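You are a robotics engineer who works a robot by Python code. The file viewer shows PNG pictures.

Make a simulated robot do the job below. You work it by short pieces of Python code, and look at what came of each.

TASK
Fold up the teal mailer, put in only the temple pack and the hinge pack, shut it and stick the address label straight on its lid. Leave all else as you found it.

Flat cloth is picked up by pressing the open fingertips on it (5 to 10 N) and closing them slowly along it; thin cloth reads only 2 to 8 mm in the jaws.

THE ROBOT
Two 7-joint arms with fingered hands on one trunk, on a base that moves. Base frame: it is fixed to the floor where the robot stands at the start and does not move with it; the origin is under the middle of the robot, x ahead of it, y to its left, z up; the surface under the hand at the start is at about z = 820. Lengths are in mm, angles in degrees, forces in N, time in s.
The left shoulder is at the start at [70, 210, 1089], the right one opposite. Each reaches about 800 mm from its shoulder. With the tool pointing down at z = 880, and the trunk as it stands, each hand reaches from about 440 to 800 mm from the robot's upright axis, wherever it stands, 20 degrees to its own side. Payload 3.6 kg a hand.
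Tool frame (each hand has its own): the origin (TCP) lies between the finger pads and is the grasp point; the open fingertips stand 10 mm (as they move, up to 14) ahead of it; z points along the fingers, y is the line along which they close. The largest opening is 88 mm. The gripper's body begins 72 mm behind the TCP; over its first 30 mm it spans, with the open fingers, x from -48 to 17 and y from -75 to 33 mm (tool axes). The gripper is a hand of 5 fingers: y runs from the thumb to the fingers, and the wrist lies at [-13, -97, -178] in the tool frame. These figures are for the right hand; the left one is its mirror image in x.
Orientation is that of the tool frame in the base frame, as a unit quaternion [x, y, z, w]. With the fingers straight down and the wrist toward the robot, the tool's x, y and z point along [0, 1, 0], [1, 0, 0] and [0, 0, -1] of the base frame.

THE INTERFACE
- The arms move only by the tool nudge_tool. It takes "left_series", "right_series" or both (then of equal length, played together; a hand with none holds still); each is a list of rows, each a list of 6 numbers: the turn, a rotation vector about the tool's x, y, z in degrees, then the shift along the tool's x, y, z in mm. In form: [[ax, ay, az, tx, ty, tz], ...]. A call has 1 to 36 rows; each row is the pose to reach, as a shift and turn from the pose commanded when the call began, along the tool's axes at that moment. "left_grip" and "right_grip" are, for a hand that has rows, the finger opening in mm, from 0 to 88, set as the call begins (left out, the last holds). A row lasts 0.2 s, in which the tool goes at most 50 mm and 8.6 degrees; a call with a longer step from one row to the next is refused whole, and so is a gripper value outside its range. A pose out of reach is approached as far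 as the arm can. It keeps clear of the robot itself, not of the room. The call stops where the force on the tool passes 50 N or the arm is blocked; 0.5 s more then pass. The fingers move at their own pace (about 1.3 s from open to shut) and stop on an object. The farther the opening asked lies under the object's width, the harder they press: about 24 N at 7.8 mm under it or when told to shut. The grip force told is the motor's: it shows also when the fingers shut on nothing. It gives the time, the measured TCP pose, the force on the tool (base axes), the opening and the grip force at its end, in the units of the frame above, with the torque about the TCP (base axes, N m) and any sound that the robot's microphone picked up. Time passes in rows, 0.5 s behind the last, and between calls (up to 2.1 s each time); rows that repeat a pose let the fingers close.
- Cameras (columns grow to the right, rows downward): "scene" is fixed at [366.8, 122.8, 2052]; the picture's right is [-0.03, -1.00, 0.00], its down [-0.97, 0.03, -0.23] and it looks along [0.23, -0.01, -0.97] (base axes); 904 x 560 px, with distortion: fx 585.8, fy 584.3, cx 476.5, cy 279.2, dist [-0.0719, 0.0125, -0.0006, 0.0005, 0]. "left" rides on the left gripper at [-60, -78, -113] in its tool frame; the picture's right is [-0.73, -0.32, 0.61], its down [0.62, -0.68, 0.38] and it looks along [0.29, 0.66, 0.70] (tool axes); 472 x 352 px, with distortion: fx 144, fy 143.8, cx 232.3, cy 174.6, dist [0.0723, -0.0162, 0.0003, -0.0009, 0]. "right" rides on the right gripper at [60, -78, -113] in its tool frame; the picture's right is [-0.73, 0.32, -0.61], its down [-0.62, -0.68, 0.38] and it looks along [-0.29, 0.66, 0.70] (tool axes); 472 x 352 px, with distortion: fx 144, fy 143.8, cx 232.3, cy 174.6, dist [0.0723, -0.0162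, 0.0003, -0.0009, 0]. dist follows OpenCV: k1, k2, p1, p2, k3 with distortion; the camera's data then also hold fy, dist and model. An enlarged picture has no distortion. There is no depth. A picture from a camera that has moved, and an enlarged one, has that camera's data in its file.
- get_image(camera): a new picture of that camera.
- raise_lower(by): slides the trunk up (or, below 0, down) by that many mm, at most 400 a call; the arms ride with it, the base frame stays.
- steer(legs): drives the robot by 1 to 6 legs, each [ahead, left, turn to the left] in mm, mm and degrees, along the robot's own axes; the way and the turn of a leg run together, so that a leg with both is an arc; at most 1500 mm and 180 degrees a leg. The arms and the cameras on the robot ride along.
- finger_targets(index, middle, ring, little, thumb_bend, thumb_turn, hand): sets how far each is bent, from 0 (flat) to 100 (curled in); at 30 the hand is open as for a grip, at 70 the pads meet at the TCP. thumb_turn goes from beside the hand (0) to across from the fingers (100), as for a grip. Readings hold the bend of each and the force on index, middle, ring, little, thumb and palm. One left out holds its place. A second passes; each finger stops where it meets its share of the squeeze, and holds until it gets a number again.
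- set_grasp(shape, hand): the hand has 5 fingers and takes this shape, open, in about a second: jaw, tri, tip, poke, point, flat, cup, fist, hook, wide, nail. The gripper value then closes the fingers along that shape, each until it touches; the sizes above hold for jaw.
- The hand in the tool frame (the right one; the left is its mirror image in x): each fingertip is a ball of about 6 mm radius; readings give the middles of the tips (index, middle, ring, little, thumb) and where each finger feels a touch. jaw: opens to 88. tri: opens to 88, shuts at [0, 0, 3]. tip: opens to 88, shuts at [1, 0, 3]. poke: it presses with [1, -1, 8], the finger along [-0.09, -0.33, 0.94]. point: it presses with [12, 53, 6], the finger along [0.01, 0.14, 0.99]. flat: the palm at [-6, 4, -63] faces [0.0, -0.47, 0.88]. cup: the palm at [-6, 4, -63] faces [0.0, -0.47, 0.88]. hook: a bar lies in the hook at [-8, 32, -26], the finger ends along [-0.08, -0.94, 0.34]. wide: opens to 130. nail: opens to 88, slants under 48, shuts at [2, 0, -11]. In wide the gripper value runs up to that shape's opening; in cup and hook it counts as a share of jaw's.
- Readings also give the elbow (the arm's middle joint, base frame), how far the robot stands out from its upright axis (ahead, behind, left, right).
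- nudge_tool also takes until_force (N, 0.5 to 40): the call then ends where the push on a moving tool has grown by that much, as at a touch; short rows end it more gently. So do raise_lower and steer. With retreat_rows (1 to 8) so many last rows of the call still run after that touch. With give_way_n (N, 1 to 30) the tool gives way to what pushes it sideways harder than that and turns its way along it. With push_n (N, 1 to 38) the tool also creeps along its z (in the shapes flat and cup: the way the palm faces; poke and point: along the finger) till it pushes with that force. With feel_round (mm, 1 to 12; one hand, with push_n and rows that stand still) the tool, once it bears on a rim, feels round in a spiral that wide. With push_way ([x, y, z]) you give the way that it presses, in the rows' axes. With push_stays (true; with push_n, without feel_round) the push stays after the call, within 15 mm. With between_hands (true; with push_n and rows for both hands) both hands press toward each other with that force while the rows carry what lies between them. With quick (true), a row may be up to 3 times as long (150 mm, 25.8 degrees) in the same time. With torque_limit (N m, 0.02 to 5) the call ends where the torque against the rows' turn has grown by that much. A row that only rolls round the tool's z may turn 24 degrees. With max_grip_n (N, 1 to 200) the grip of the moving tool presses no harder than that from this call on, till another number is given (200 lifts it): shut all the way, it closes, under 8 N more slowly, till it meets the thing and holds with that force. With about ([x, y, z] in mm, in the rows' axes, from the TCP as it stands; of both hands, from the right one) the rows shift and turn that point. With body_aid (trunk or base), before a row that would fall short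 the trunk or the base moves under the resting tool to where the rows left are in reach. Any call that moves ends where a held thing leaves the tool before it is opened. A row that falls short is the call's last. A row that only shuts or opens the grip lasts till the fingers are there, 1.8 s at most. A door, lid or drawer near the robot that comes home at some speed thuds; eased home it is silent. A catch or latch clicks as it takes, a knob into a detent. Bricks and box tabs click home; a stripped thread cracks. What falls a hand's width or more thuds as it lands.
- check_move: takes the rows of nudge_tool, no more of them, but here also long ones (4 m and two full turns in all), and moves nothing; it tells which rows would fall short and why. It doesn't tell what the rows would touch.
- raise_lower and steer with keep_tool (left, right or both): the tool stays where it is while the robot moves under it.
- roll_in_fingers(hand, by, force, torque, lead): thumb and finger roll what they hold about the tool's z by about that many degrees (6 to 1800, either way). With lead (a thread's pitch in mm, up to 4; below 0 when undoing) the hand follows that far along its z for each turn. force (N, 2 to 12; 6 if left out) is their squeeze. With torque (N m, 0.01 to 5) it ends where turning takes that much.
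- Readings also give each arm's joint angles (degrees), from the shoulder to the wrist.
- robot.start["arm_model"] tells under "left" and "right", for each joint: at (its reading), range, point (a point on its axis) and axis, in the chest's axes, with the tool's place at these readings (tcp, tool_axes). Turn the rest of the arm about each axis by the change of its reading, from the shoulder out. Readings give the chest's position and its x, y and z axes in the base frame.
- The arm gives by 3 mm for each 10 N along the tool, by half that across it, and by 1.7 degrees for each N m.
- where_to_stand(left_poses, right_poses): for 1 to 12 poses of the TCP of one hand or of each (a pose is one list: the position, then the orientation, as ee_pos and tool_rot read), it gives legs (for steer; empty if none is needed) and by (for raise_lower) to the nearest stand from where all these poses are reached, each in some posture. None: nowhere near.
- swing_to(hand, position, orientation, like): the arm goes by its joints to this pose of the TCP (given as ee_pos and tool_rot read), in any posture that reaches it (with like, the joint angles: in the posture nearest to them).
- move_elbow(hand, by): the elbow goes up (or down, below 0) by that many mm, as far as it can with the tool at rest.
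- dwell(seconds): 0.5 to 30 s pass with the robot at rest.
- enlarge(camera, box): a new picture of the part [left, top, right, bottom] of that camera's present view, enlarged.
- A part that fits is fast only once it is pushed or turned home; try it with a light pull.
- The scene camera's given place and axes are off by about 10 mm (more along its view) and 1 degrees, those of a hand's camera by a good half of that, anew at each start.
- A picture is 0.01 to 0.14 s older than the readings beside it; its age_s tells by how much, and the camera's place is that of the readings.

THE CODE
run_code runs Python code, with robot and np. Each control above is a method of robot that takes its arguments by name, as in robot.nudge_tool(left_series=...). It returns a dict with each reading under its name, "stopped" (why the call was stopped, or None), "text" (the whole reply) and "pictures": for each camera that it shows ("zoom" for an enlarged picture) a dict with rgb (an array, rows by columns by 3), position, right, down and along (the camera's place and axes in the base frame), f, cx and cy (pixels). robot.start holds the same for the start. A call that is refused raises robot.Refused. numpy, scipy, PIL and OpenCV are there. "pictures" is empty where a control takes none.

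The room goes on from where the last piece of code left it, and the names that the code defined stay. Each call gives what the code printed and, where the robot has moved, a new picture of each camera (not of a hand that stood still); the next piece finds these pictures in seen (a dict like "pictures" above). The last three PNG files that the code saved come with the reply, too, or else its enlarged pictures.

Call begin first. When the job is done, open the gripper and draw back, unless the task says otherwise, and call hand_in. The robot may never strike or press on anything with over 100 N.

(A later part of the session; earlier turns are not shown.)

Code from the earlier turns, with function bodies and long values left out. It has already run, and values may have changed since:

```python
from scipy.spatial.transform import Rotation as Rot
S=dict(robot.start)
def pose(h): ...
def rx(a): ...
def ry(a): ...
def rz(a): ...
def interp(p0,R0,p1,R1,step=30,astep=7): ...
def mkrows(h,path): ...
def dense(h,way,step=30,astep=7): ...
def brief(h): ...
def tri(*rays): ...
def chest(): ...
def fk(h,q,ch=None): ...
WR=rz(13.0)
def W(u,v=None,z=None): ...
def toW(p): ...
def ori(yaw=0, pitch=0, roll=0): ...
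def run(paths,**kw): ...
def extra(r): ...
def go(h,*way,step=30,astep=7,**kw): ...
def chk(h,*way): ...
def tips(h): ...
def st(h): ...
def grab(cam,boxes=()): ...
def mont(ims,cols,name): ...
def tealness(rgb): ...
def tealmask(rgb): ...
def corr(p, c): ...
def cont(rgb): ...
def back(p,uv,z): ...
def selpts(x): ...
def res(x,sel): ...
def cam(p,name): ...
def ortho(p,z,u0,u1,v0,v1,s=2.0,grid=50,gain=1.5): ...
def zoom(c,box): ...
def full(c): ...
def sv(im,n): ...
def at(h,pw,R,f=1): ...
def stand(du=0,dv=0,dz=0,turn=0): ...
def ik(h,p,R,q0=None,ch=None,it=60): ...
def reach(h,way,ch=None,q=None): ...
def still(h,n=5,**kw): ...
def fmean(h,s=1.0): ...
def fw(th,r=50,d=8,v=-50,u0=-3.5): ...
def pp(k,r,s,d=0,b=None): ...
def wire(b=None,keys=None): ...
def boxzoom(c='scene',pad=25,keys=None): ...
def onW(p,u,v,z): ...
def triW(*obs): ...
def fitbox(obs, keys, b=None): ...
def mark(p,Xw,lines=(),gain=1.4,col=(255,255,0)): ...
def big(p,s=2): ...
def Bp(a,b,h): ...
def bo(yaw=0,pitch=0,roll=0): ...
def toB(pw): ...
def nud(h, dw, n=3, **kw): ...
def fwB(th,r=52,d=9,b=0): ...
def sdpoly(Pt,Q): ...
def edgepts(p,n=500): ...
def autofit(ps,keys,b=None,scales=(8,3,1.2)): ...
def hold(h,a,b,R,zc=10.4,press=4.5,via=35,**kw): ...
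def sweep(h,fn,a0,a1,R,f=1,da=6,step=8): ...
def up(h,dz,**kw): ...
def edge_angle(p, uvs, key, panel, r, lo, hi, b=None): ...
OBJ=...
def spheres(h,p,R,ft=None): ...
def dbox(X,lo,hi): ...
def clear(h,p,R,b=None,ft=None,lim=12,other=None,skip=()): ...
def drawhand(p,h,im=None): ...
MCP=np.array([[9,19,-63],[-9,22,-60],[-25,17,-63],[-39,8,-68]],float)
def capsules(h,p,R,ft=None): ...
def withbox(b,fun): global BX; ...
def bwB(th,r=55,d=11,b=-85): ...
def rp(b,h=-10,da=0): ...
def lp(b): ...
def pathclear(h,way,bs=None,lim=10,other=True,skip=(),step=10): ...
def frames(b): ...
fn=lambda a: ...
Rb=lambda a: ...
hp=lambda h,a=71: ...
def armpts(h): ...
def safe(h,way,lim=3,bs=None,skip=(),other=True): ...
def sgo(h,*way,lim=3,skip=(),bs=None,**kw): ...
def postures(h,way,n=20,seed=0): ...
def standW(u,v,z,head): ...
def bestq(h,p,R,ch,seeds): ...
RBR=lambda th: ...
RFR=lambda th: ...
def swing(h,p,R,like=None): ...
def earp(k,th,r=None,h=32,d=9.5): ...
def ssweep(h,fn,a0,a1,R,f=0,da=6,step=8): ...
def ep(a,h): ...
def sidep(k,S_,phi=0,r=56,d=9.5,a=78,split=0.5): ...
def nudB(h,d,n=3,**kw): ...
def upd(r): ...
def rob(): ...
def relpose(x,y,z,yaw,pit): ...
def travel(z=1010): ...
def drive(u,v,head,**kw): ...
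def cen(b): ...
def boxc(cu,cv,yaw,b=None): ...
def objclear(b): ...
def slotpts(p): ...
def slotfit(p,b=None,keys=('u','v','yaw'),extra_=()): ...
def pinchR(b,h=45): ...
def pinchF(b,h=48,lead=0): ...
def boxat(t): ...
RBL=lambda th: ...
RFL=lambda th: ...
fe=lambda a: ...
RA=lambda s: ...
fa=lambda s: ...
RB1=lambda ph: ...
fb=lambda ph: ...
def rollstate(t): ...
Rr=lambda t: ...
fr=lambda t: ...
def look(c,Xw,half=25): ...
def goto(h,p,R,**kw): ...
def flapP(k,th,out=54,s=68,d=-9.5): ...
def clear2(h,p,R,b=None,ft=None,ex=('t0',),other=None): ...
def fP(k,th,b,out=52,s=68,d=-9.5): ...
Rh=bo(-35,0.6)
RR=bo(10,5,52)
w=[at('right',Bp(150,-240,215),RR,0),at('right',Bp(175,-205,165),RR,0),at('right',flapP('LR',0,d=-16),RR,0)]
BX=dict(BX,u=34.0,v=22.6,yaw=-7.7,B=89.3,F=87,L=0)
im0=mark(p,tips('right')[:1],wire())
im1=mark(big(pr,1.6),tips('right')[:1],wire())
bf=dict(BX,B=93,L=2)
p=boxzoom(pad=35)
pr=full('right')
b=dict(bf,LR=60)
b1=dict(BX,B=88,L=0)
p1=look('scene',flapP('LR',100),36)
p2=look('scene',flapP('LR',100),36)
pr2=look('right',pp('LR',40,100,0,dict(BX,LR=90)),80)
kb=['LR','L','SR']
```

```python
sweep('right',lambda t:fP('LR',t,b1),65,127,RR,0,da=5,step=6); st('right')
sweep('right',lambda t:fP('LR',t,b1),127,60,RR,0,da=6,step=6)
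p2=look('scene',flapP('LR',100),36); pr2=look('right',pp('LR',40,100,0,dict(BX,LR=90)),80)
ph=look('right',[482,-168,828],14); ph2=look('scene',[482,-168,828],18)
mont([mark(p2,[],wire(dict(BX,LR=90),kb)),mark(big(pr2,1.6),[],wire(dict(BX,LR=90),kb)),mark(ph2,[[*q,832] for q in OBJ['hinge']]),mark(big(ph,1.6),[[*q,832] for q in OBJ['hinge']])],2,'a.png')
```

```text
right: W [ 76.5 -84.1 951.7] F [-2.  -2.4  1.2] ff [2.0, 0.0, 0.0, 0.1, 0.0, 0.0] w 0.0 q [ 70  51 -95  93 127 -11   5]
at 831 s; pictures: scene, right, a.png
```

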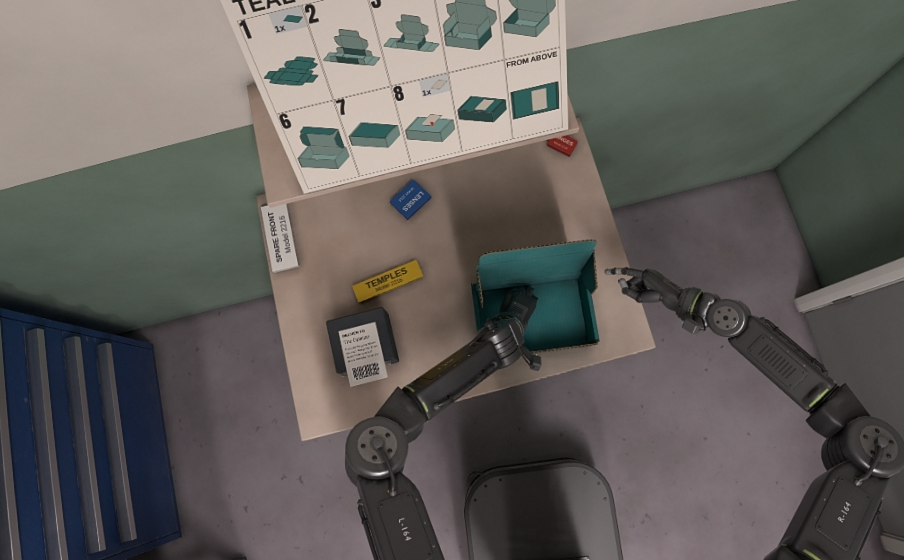

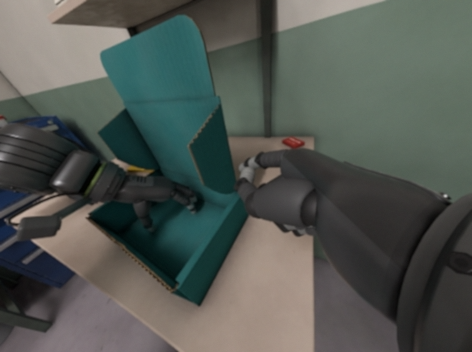

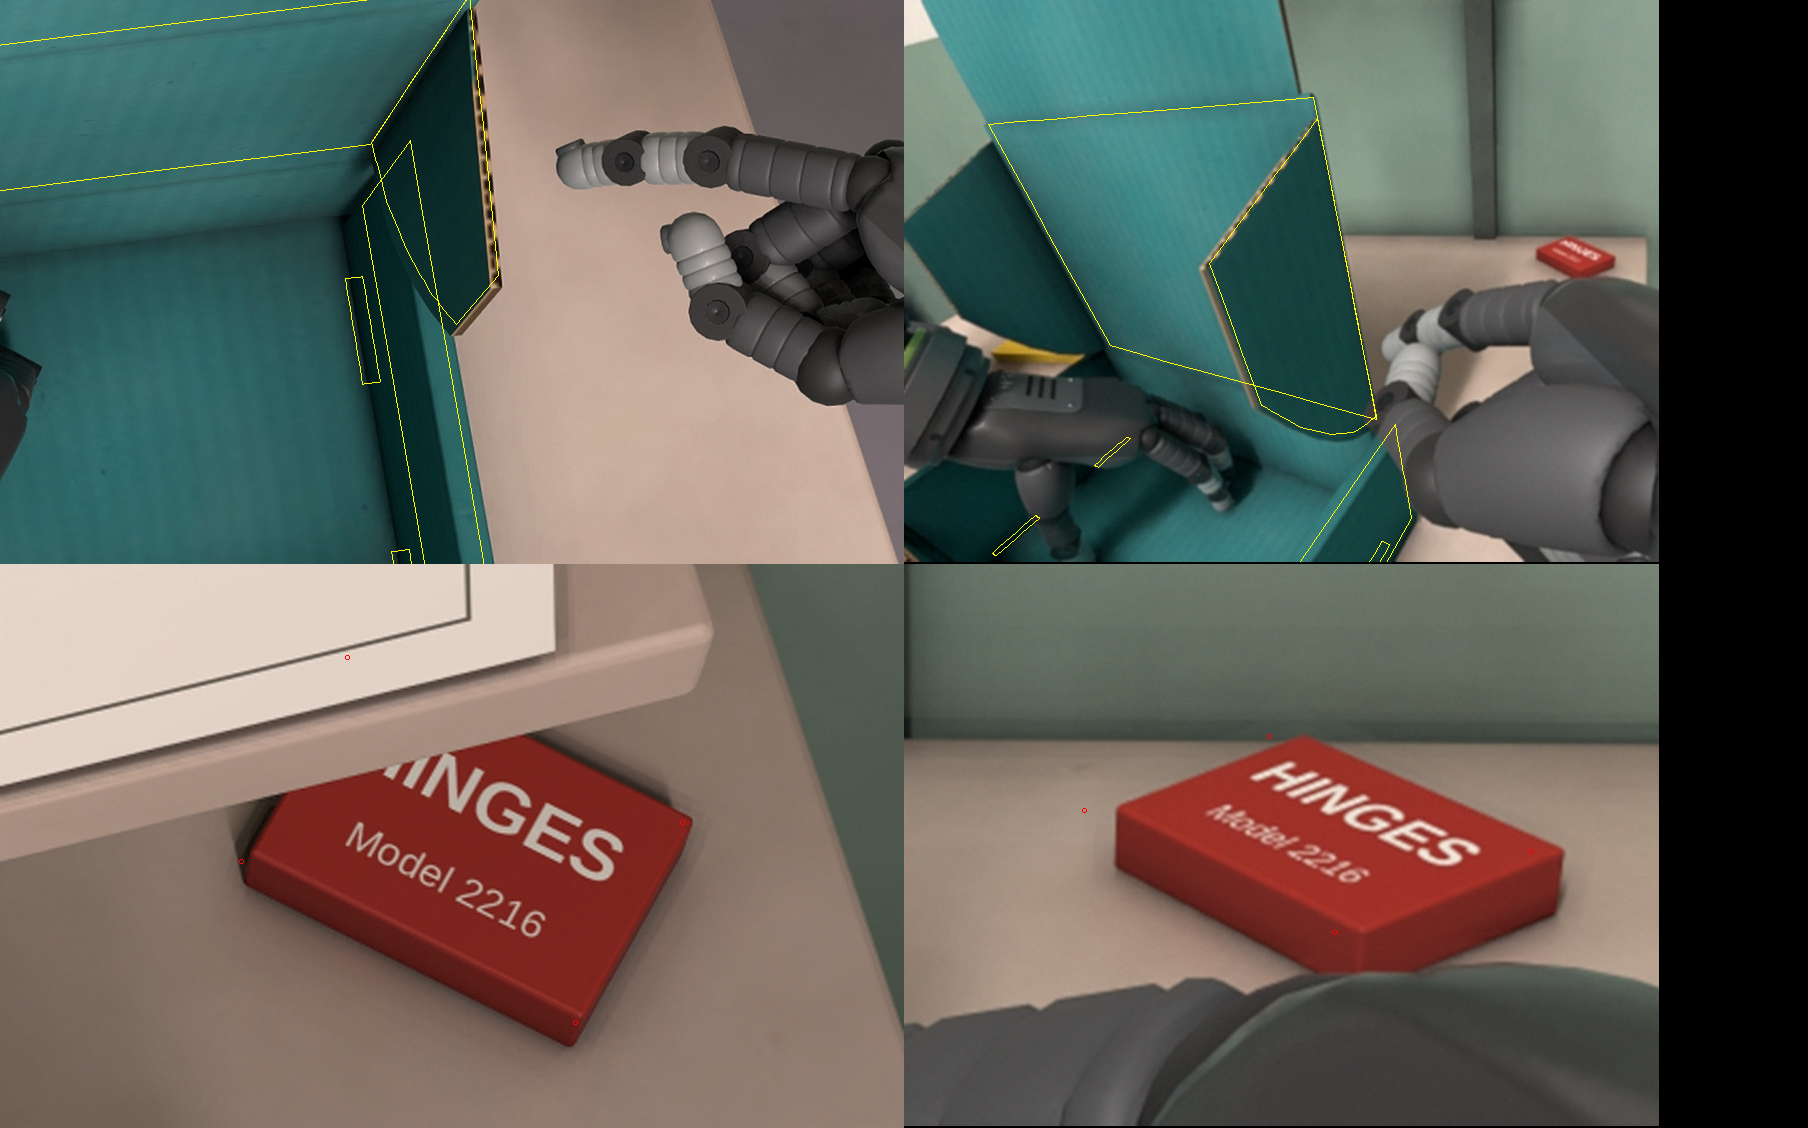

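```python
BX=dict(BX,LR=89,B=91,L=-1)
print(MCP)
ob=[(ph2,250,291),(ph2,575,454),(ph2,692,256)]; ob2=[(big(ph,1.6),213,244),(big(ph,1.6),459,367),(big(ph,1.6),659,287)]
for a_,b_ in zip(ob,ob2): print(triW(a_,b_),onW(*a_,833))
JS=[[5,6,3],[-9,6,3],[-23,6,0],[-36,8,-10],[0,-7,3]]; JSL=[[-x,y,z] for x,y,z in JS]
def tuckpose(pit,lag=15,r=12,s=-25,b=None):
    b=dict(b or BX); T=max(0,pit-lag); b['T']=T
    return at('right',pp('T',r,s,-1,b),bo(0,pit),[0,0,3]),b
for lb,ly in ((75,-20),(85,-25),(70,-30)):
  wl=(W(Bp(-3,lb,48)),bo(ly)); print(lb,ly,reach('left',[wl]),clear('left',*wl,ft=JSL,lim=8))
  for pit in (0,30,60,80,95):
    w,b=tuckpose(pit); print('  ',pit,reach('right',[w]),clear('right',*w,b=b,ft=JS,other=wl,lim=12))
```

```text
[[  9.  19. -63.]
 [ -9.  22. -60.]
 [-25.  17. -63.]
 [-39.   8. -68.]]
(array([ 489.9, -136.6,  830.7]), [1.6, 1.6]) [ 488.2 -134.4  833. ]
(array([ 449.1, -179.4,  830.4]), [1.8, 1.8]) [ 447.3 -176.9  833. ]
(array([ 476.8, -207.3,  831.2]), [1.4, 1.4]) [ 475.6 -205.3  833. ]
75 -20 ok j6:23 [(-5, 'F', 't0'), (-4, 'IL', 't3'), (2, 'FL', 't3'), (2, 'TL', 't3'), (5, 'SL', 't3')]
   0 ok j6:20 [(-3, 'T', 't2'), (5, 'L', 'tht')]
   30 X131/43 j5:0 [(-7, 'T', 'f3'), (3, 'L', 'tht')]
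   60 ok j6:15 [(-7, 'T', 'f3'), (3, 'L', 'tht'), (20, 'hand:cuff', 'cam')]
   80 ok j6:20 [(-7, 'T', 'f3'), (-2, 'hand:palm', 'cam'), (3, 'L', 'tht')]
   95 ok j6:16 [(-13, 'hand:palm', 'cam'), (-7, 'T', 'f3'), (0, 'F', 'wrist'), (2, 'L', 'tht')]
85 -25 ok j6:27 [(-8, 'IL', 't3'), (-6, 'FL', 't3'), (-5, 'F', 't0'), (-5, 'TL', 't3'), (-3, 'SL', 't3')]
   0 ok j6:20 [(-3, 'T', 't2'), (5, 'L', 'tht')]
   30 X131/43 j5:0 [(-7, 'T', 'f3'), (3, 'L', 'tht')]
   60 ok j6:15 [(-7, 'T', 'f3'), (3, 'L', 'tht')]
   80 ok j6:20 [(-7, 'T', 'f3'), (3, 'L', 'tht'), (8, 'hand:palm', 'cam')]
   95 ok j6:16 [(-7, 'T', 'f3'), (-4, 'hand:palm', 'cam'), (0, 'F', 'wrist'), (2, 'L', 'tht')]
70 -30 ok j6:29 [(-6, 'F', 't0'), (5, 'IL', 't3')]
   0 ok j6:20 [(-3, 'T', 't2'), (5, 'L', 'tht')]
   30 X131/43 j5:0 [(-7, 'T', 'f3'), (3, 'L', 'tht')]
   60 ok j6:15 [(-7, 'T', 'f3'), (3, 'L', 'tht'), (21, 'hand:cuff', 'cam')]
   80 ok j6:20 [(-7, 'T', 'f3'), (-5, 'hand:palm', 'cam'), (3, 'L', 'tht')]
   95 ok j6:16 [(-18, 'hand:f0', 'cam'), (-7, 'T', 'f3'), (0, 'F', 'wrist'), (2, 'L', 'tht')]
at 831 s; pictures: none, as the robot has not moved
```

```python
OBJ['hinge']=[(448,-178),(476,-206),(517.5,-163),(489,-135.5)]
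sgo('right',at('right',Bp(90,-185,175),RR,0),(W(Bp(10,-200,210)),bo(20,5,20)),step=25)
upd(robot.set_grasp(shape='jaw',hand='right'))
up('left',20)
sgo('left',(W(Bp(55,20,110)),bo(-35,1)),(W(Bp(-10,50,140)),bo(-30,1)),(W(Bp(-25,150,150)),bo(-15,1,-15)),step=25,left_grip=60)
def wallR(h,roll):
    ft=np.array(S[h+'_fingertips'],float); d=ft[0]-ft[4]; d/=np.linalg.norm(d)
    R0=bo(0,0,roll); tgt=WR@rz(BX['yaw'])@[1,0,0.]; cur=R0@d
    ax=np.cross(cur,tgt); return Rot.from_rotvec(ax/np.linalg.norm(ax)*np.arcsin(np.linalg.norm(ax))).as_matrix()@R0
Rw=wallR('left',-38)
w=[at('left',Bp(70,150,125),Rw,0),at('left',Bp(100,125,100),Rw,0),at('left',Bp(100,117.5,88),Rw,0)]
print(pathclear('left',w),reach('left',w))
sgo('left',*w,lim=0,step=15); print(toB(tips('left')).round(1))
p1=look('scene',Bp(70,110,75),48); pl=look('left',Bp(70,115,75),60)
mont([mark(p1,tips('left'),wire(BX,['TL'])),mark(big(pl,1.6),tips('left'),wire(BX,['TL']))],2,'a.png')
```

```text
left off by 6.1 mm 0.0 deg; left joints allow a turn about the tool's z of: [10.0, -110.0]
{'LL': (8, 't0', '14/15'), 'SL': (2, 't1', '15/15'), 'TL': (3, 'tht', '15/15'), 'IL': (6, 'tht', '15/15')} ok j4:36, ok j4:45, ok j4:46
[[101.3 117.   88.1]
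 [100.6 128.3  80.8]
 [100.4 142.   73.8]
 [100.6 158.   74.8]
 [ 28.6 117.2  87.9]]
at 844 s; pictures: scene, right, left, a.png
```

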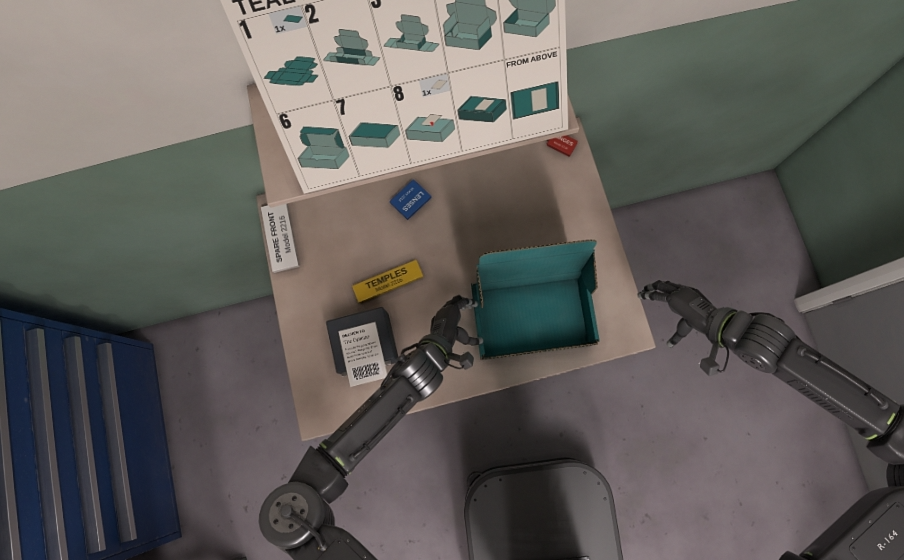

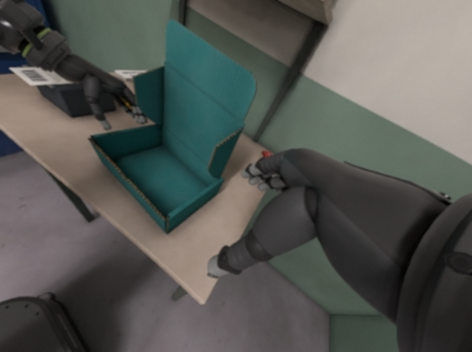

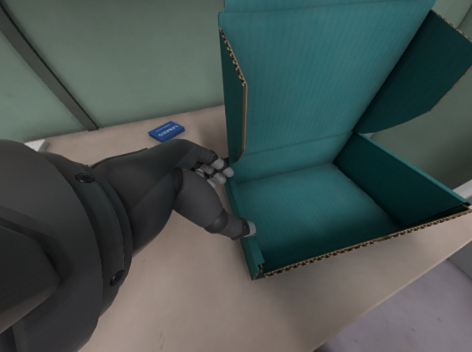

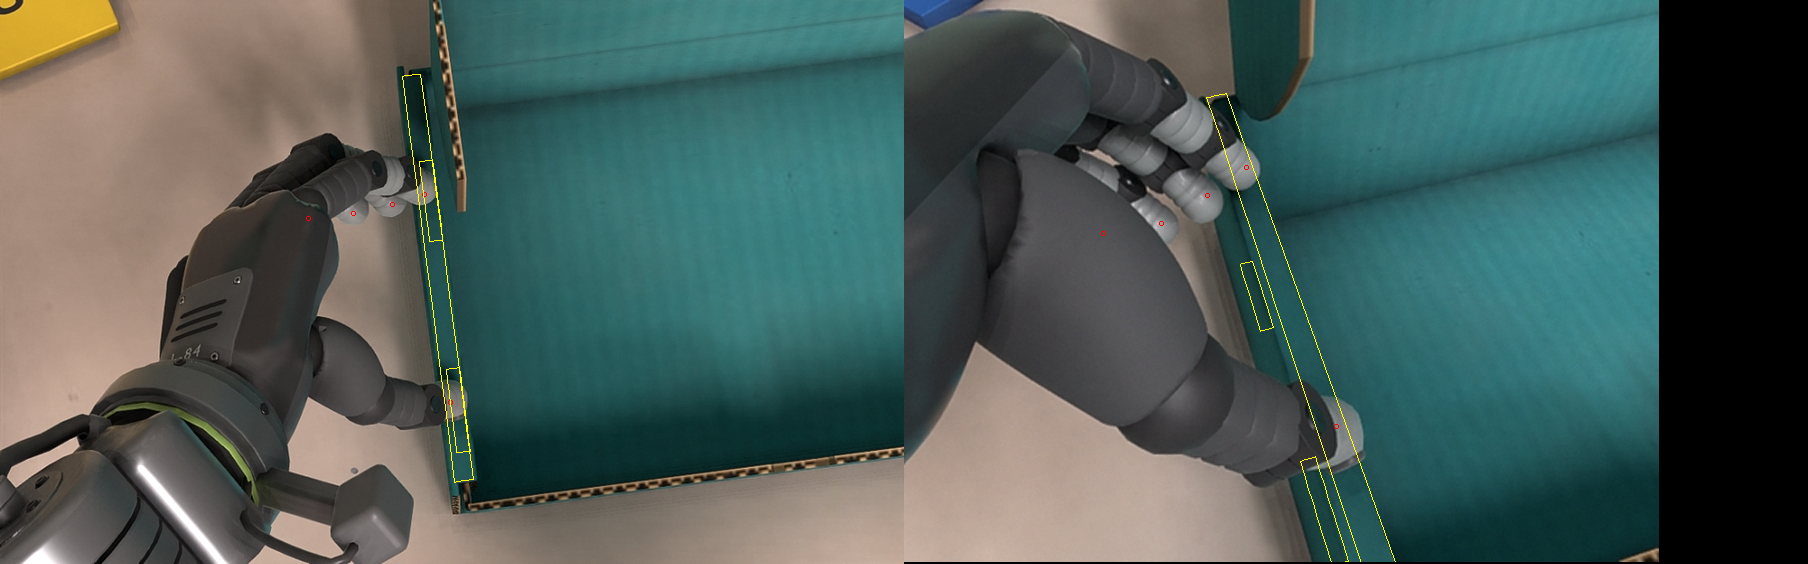

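```python
r=nud('left',[0,0,-14],7,until_force=3); print(r['stopped']); st('left'); print(toB(tips('left'))[[0,4]].round(1))
nud('left',[0,0,-2],2); st('left'); print(toB(tips('left'))[[0,4]].round(1))
w0,_=tuckpose(0,r=105,s=-25); w1,_=tuckpose(0,r=12,s=-25)
w=[(W(Bp(40,-170,320)),bo(15,5,5)),(W(Bp(120,-60,335)),bo(5,0)),w0]
print(pathclear('right',w),reach('right',w))
sgo('right',*w,right_grip=50); st('right')
print(chk('right',w1,*[tuckpose(t)[0] for t in (20,40,60,85)]))
print([clear('right',*tuckpose(t)[0],b=tuckpose(t)[1],ft=JS,other=True,lim=10) for t in (60,85)])
p=boxzoom(pad=35); pl=full('left'); pr=full('right')
mont([mark(p,[],wire()),mark(big(pl,1.6),[],wire()),mark(big(pr,1.6),[],wire())],2,'a.png')
```

```text
stopped in row 6 (left hand): the force on the tool changed by as much as was asked; the commanded pose now lies on the row's line, as far along as the tool got
left: W [113.7 134.2 904.8] F [ 0.5 -0.4 -0.5] ff [0.0, 0.0, 0.0, 0.0, 0.2, 0.0] w 59.3 q [ 65  51 -90  97  49 -26  83]
[[100.1 117.1  81.2]
 [ 27.2 116.3  82.5]]
left: W [110.8 133.8 902.6] F [0.4 0.8 2.1] ff [0.0, 0.1, 0.0, 0.0, 2.3, 0.0] w 58.5 q [ 65  51 -90  97  48 -26  83]
[[ 97.4 116.4  79. ]
 [ 24.2 116.1  81.1]]
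{} ok j6:20, ok j6:15, ok j6:14
right: W [ 179.5  -21.6 1148.4] F [-0.1  0.1 -0.4] ff [0.0, 0.0, 0.0, 0.0, 0.0, 0.0] w 49.5 q [106  13 -98  68  75 -71  59]
every row is in reach
[[(-7, 'T', 'f3'), (3, 'L', 'tht')], [(-7, 'T', 'f3'), (3, 'L', 'tht')]]
at 853 s; pictures: scene, right, left, a.png
```

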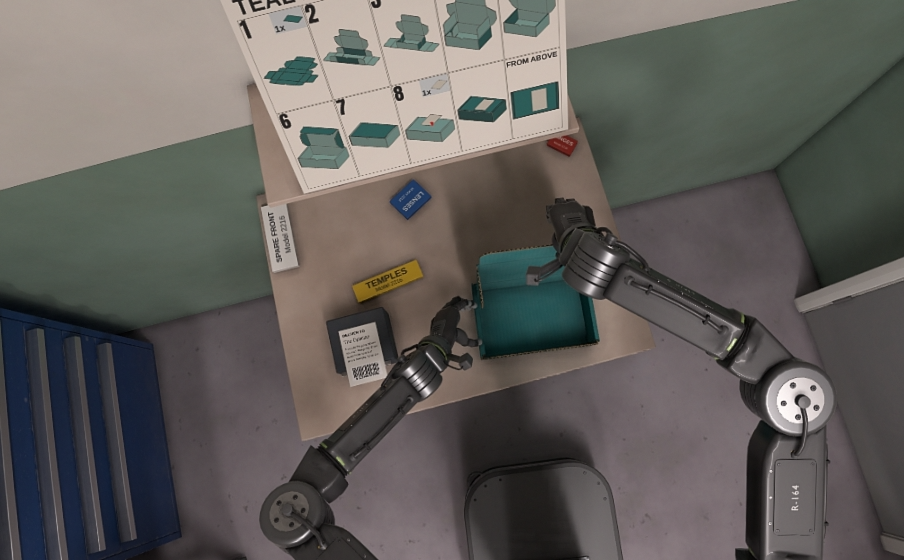

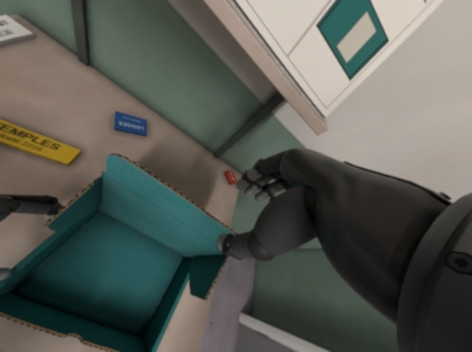

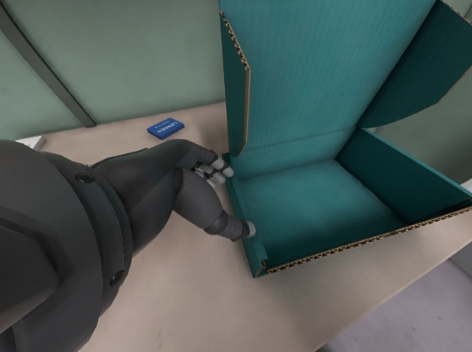

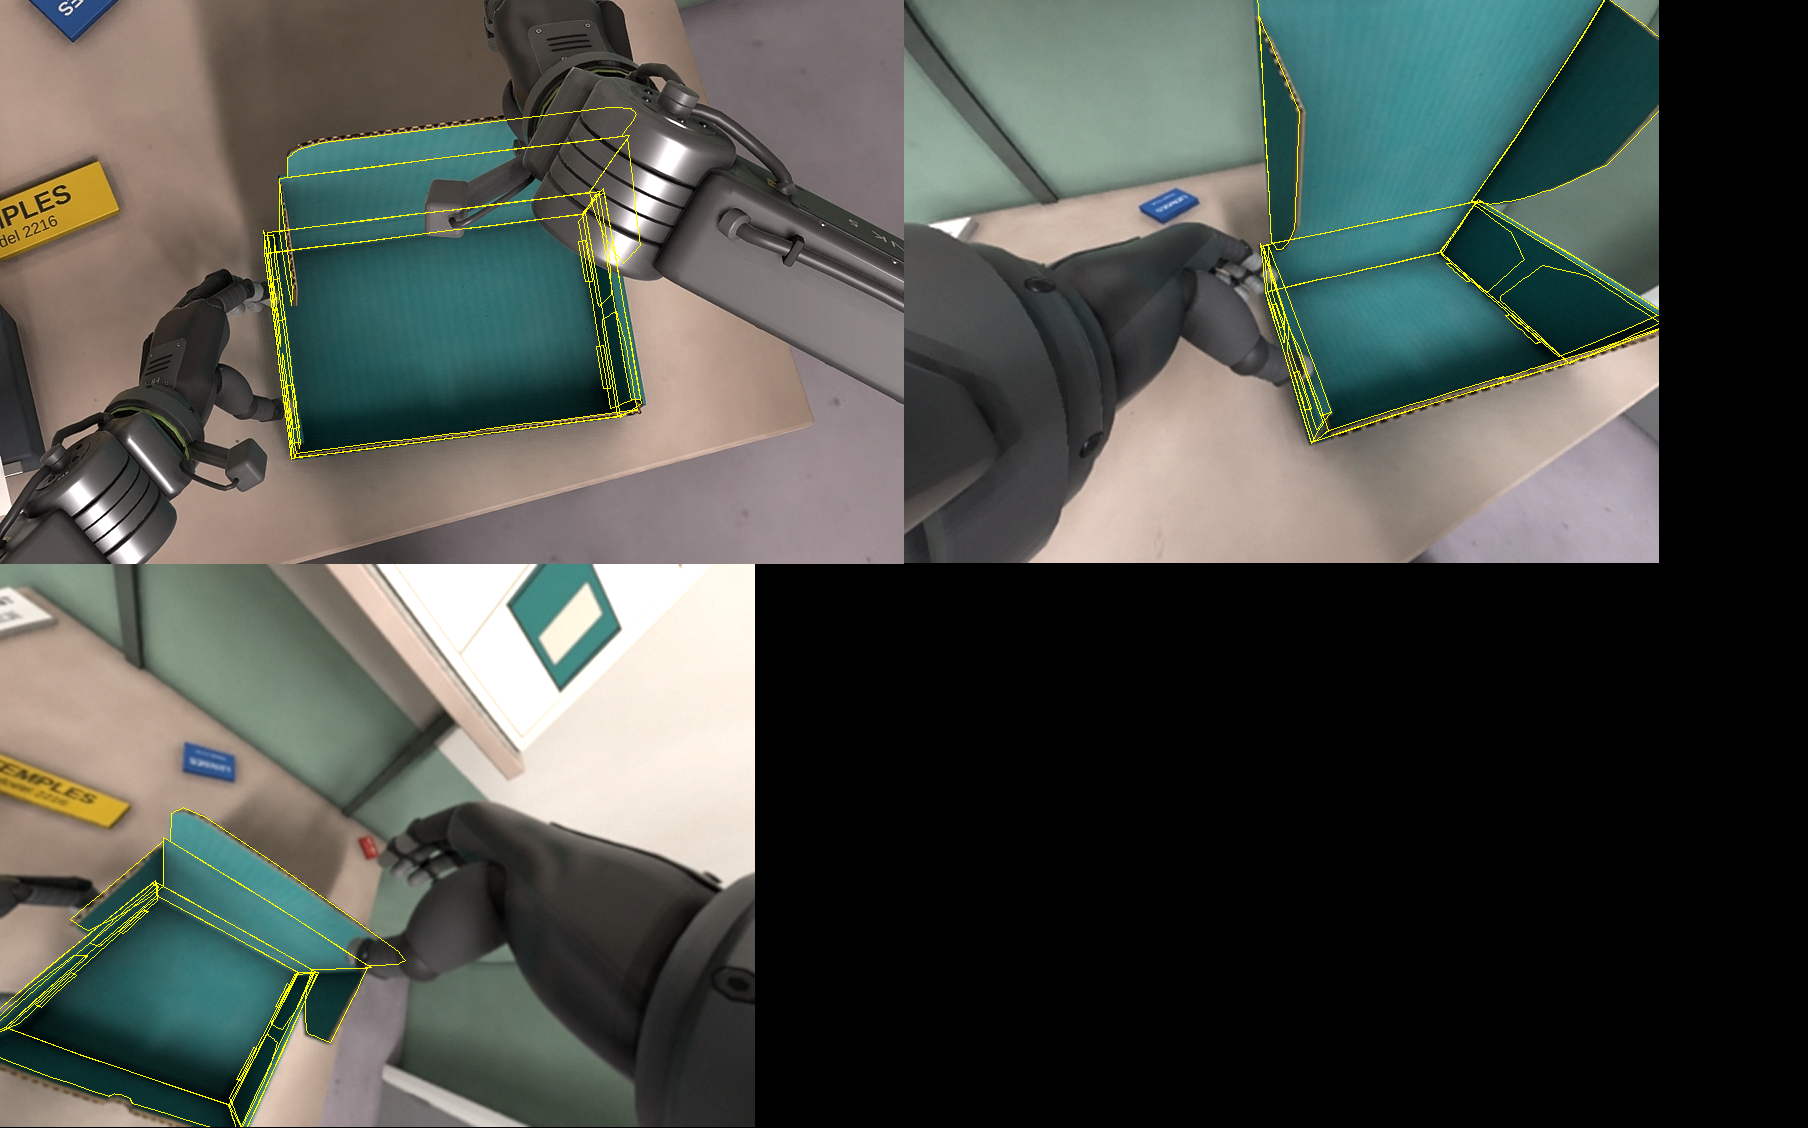

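```python
R0=pose('left')[1]; rv=np.degrees(R0.T@WR@rz(BX['yaw'])@np.array([0,np.radians(1.0),0])); t=R0.T@np.array([0,0,-4.5])
upd(robot.nudge_tool(left_series=[list(map(float,np.r_[rv,t]*k)) for k in (.33,.66,1)])); st('left'); print(toB(tips('left'))[[0,4]].round(1))
w1,_=tuckpose(0,r=17,s=-25)
go('right',tuckpose(0,r=45)[0],step=12); r=go('right',w1,step=5,until_force=3); st('right')
still('right',8,right_grip=0,max_grip_n=10); st('right'); print(toB(tips('right')).round(1))
pl=look('left',pp('T',20,-25),70); pr=look('right',pp('T',20,-25),90)
mont([mark(big(pl,1.6),[],wire(BX,['T','L'])),mark(big(pr,1.6),[],wire(BX,['T','L']))],2,'a.png')
```

```text
left: W [114.2 136.7 902. ] F [ 0.3  2.  11.7] ff [4.2, 0.1, 0.0, 0.1, 7.9, 0.0] w 63.4 q [ 66  51 -91  96  51 -26  81]
[[100.7 119.2  79.9]
 [ 26.  119.4  80.3]]
right: W [ 182.1  -21.3 1060.7] F [ 0.1 -0.  -0.5] ff [0.0, 0.0, 0.1, 0.0, 0.1, 0.0] w 49.5 q [  99   14 -103   71   68  -64   65]
right: W [ 181.9  -21.4 1060.4] F [-0.1 -0.3  0.5] ff [5.8, 1.7, 1.2, 1.5, 10.9, 0.0] w 0.1 q [  99   14 -103   71   68  -64   65]
[[153.1 -18.9 235.5]
 [153.4 -33.  235.8]
 [154.1 -47.1 238.1]
 [154.1 -59.5 248.4]
 [142.4 -23.7 235.2]]
at 862 s; pictures: scene, right, left, a.png
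```

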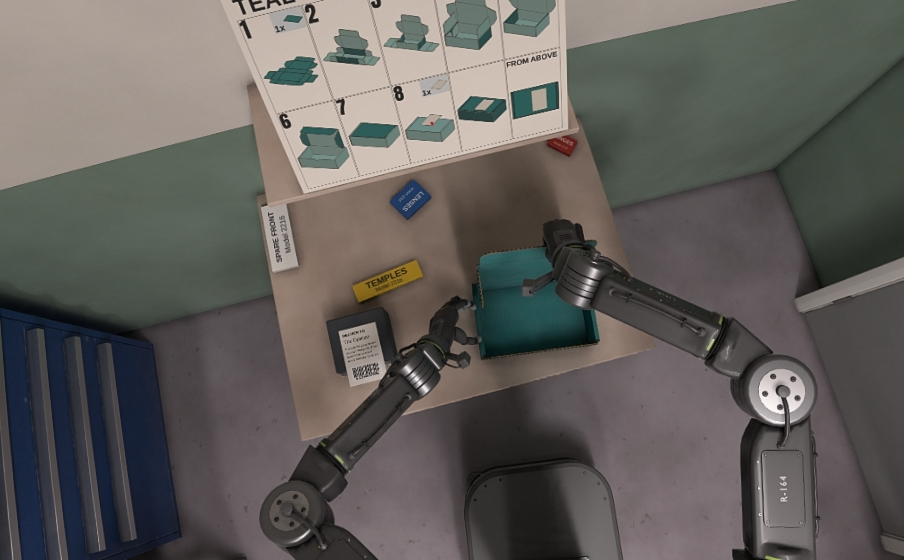

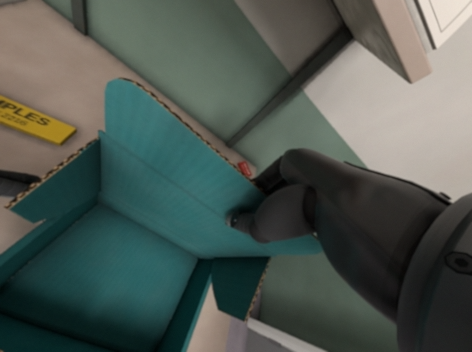

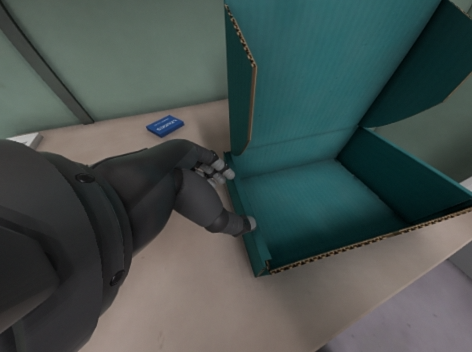

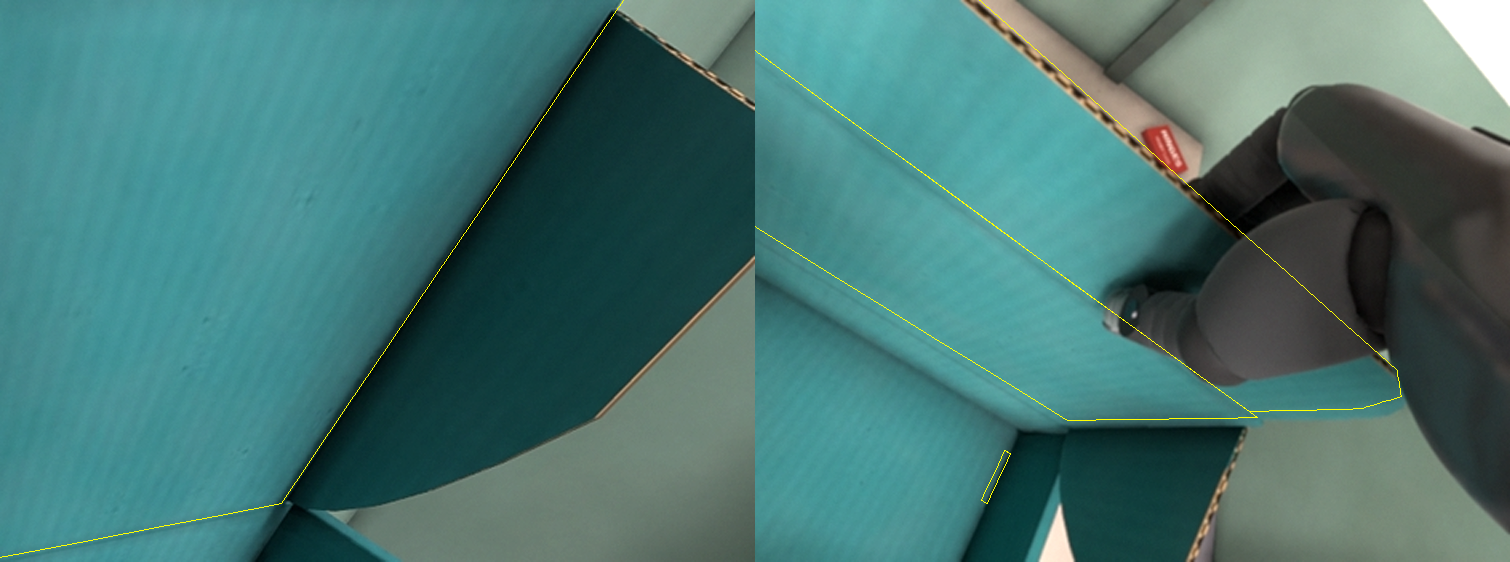

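```python
BX=dict(BX,B=91.3,L=-0.8)
for t in (10,20,30,40):
    go('right',tuckpose(t-5,lag=14,r=16.5)[0],tuckpose(t,lag=14,r=16.5)[0],step=5,astep=2.6); st('right')
st('left')
pr=full('right'); p=boxzoom(pad=35); b=tuckpose(40,lag=14)[1]
mont([mark(p,[],wire(b,['T','L','LL','LR','floor'])),mark(big(pr,1.6),[],wire(b,['T','L','LL','LR']))],2,'a.png')
```

```text
right: W [ 175.9  -24.4 1060.6] F [-0.6 -1.   0.8] ff [3.6, 1.9, 1.5, 3.0, 10.8, 0.0] w 0.1 q [ 100   18 -105   82   54  -62   78]
right: W [ 173.9  -20.7 1060.4] F [-2.1 -3.2  3.2] ff [4.7, 0.9, 2.2, 5.2, 13.4, 0.0] w 0.1 q [  99   19 -107   90   39  -64   91]
right: W [ 171.8  -20.2 1061.2] F [-2.5 -4.   3.5] ff [5.6, 1.0, 2.2, 5.5, 14.7, 0.0] w 0.1 q [  98   20 -110   95   24  -68  100]
right: W [ 166.9  -20.7 1060.3] F [-2.2 -3.4  7.8] ff [6.0, 1.1, 2.4, 6.3, 14.5, 0.0] w 0.1 q [  95   20 -113   99    9  -74  109]
left: W [113.5 137.9 900.5] F [1.5 2.2 7. ] ff [1.4, 0.0, 0.0, 0.0, 6.6, 0.0] w 56.3 q [ 66  50 -91  96  52 -25  81]
at 868 s; pictures: scene, right, a.png
```

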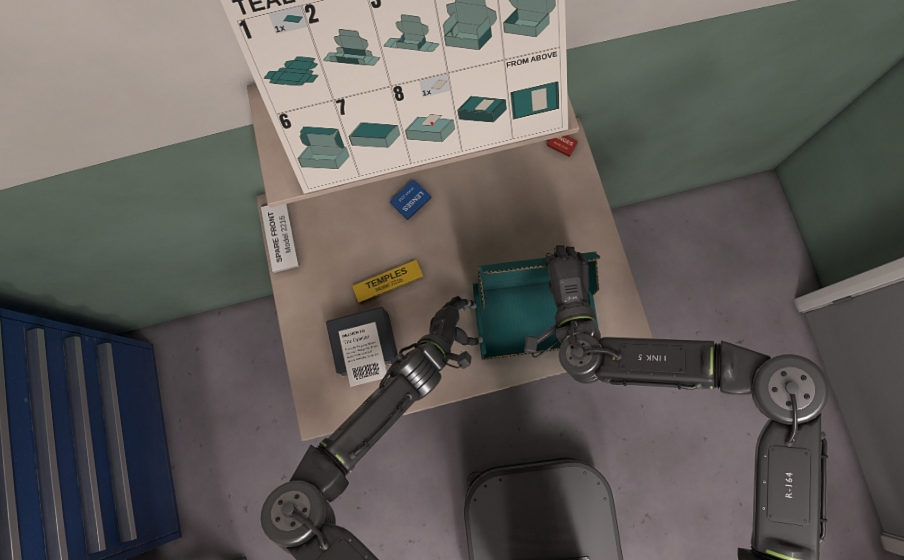

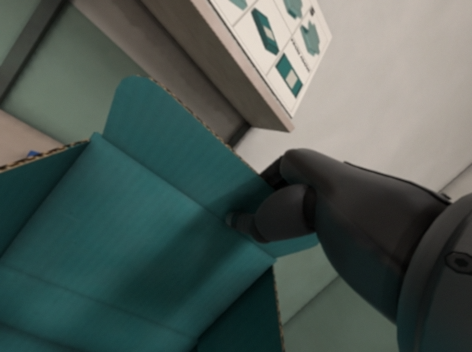

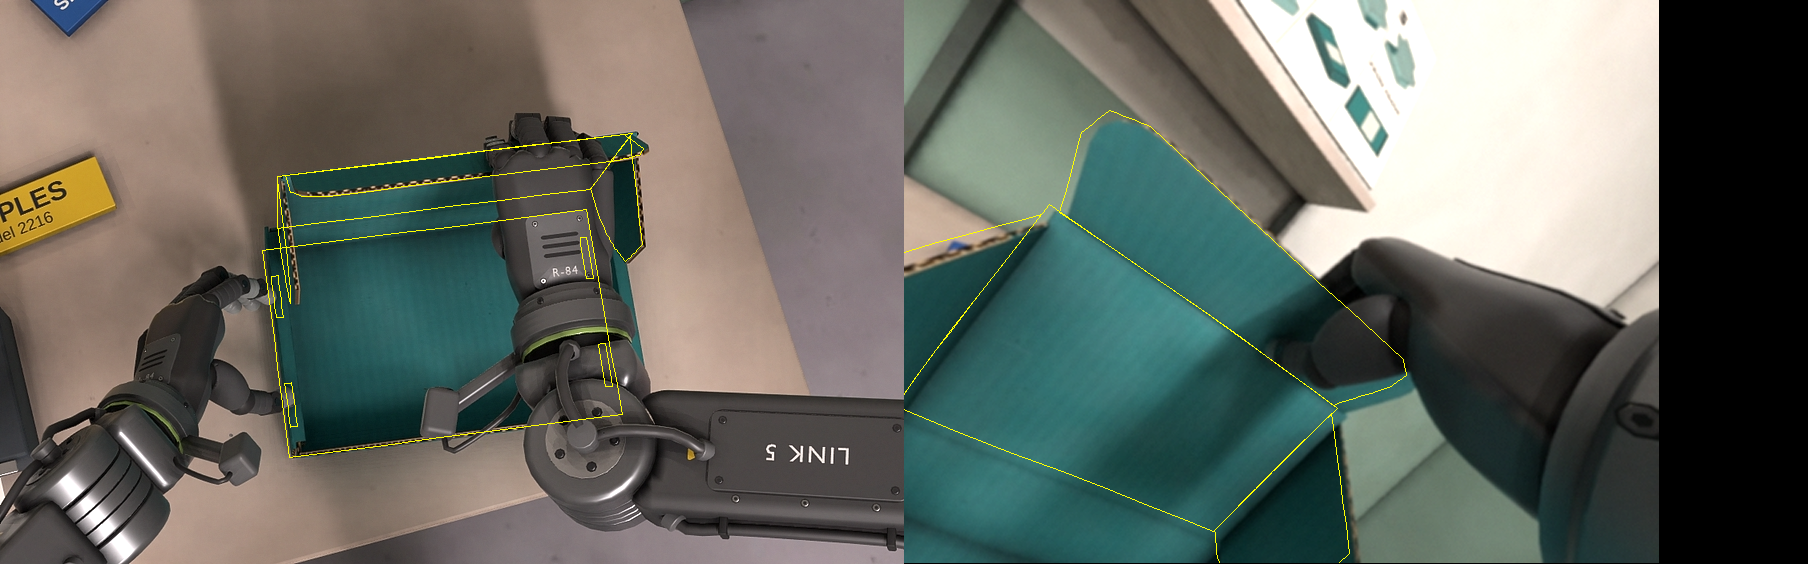

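```python
BX=dict(BX,v=20.5)
print(chk('right',*[tuckpose(t,lag=13,r=18,s=-23)[0] for t in (50,60,70,85)]))
for t in (50,60,70,80,86):
    r=go('right',tuckpose(t-4,lag=13,r=18,s=-23)[0],tuckpose(t,lag=13,r=18,s=-23)[0],step=5,astep=2.6); st('right')
    if r['stopped'] or np.linalg.norm(S['right_force'])>16: break
st('left')
pr=full('right'); p=boxzoom(pad=35); b=tuckpose(t,lag=13)[1]
mont([mark(p,[],wire(b,['T','L','LL','LR','floor'])),mark(big(pr,1.6),[],wire(b,['T','L','LL','LR']))],2,'a.png')
```

```text
every row is in reach
right: W [ 166.6  -21.7 1057.3] F [-2.  -3.5  8.4] ff [6.6, 1.1, 3.3, 5.4, 12.4, 0.0] w 0.1 q [  92   20 -116   99   -5  -79  115]
right: W [ 162.4  -19.8 1054.8] F [-2.5 -2.7  5.7] ff [2.5, 2.3, 4.3, 7.0, 13.0, 0.1] w 0.1 q [  76   22 -102   97  -26  -81  107]
right: W [ 158.   -18.5 1051.5] F [-1.7 -3.7  7.1] ff [2.8, 2.8, 4.0, 6.6, 10.8, 0.0] w 0.1 q [ 66  22 -98  92 -44 -81 108]
right: W [ 159.9  -17.8 1049.2] F [-2.2 -0.8  3.3] ff [2.5, 2.4, 2.5, 6.9, 11.7, 0.1] w 0.1 q [ 58  20 -91  86 -61 -79 112]
right: W [ 157.7  -18.7 1047.8] F [-1.6  1.4  5.6] ff [2.9, 3.3, 2.9, 6.0, 10.3, 0.0] w 0.1 q [ 54  18 -88  80 -72 -78 116]
left: W [114.2 136.1 900.3] F [0.1 3.1 5.4] ff [4.3, 0.0, 0.0, 0.1, 1.2, 0.0] w 57.4 q [ 65  50 -91  96  50 -25  81]
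at 876 s; pictures: scene, right, a.png
```

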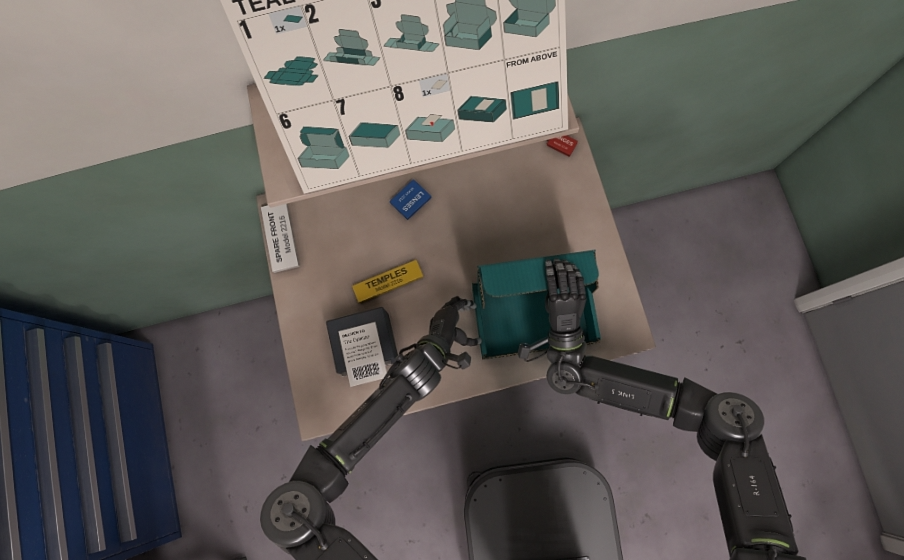

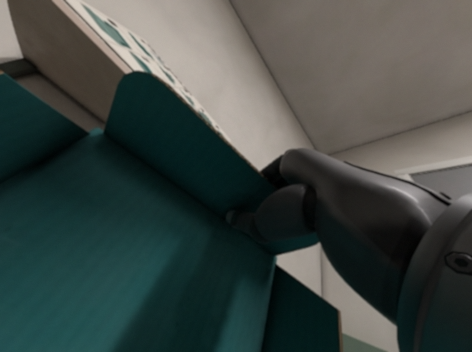

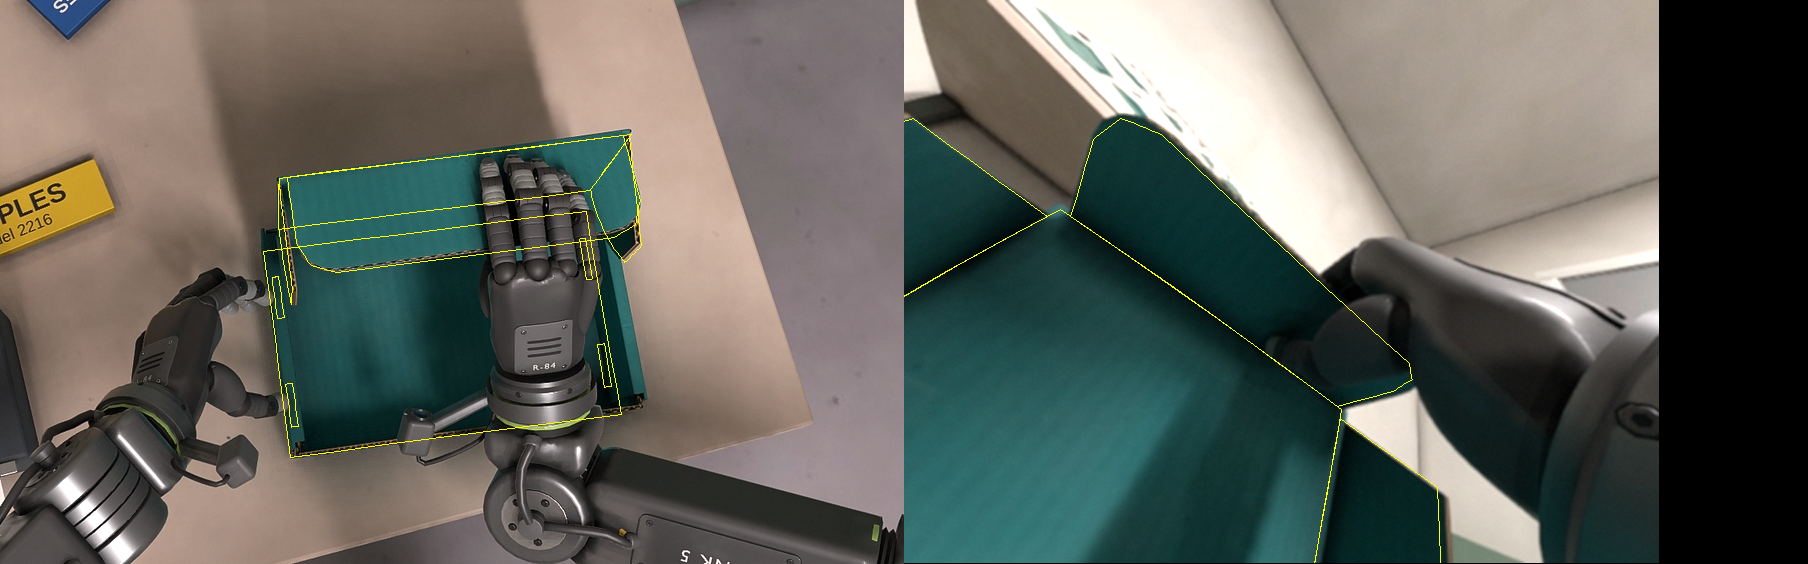

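```python
way=[tuckpose(t,lag=l,r=18.5,s=-23)[0] for t,l in ((80,13),(70,12),(60,10),(50,8),(44,6))]
go('right',*way,step=5,astep=4); st('right')
still('right',7,right_grip=50,max_grip_n=200); st('right')
p0,R0=pose('right'); go('right',(p0-R0[:,2]*85,R0),step=15); st('right'); st('left')
pr=full('right'); p=boxzoom(pad=35)
b=autofit([p,pr],['B','L','T'],dict(BX,T=38))
mont([mark(p,[],wire(b,['T','L','LL','LR','floor'])),mark(big(pr,1.6),[],wire(b,['T','L','LL','LR']))],2,'a.png')
```

```text
right: W [ 164.5  -22.5 1055.4] F [-0.5 -0.2 -0.2] ff [2.3, 2.9, 2.0, 1.8, 9.7, 0.0] w 0.1 q [ 55  21 -67 100 -17 -71  73]
right: W [ 164.9  -22.2 1055.5] F [-0.3 -0.   0. ] ff [0.0, 0.0, 0.1, 0.0, 0.0, 0.0] w 49.0 q [ 55  21 -67 100 -18 -71  74]
right: W [ 105.4  -13.8 1116.2] F [-0.1  0.1  0.8] ff [0.1, 0.0, 0.0, 0.0, 0.0, 0.0] w 49.0 q [ 42  13 -48 117 -21 -81  50]
left: W [114.  134.  897.4] F [-0.6 -0.3  0.5] ff [0.2, 0.0, 0.0, 0.1, 0.0, 0.1] w 60.0 q [ 65  50 -91  96  51 -25  81]
{'B': 94.4, 'L': -6.6, 'T': 47.4} inl 0.17
at 884 s; pictures: scene, right, a.png
```

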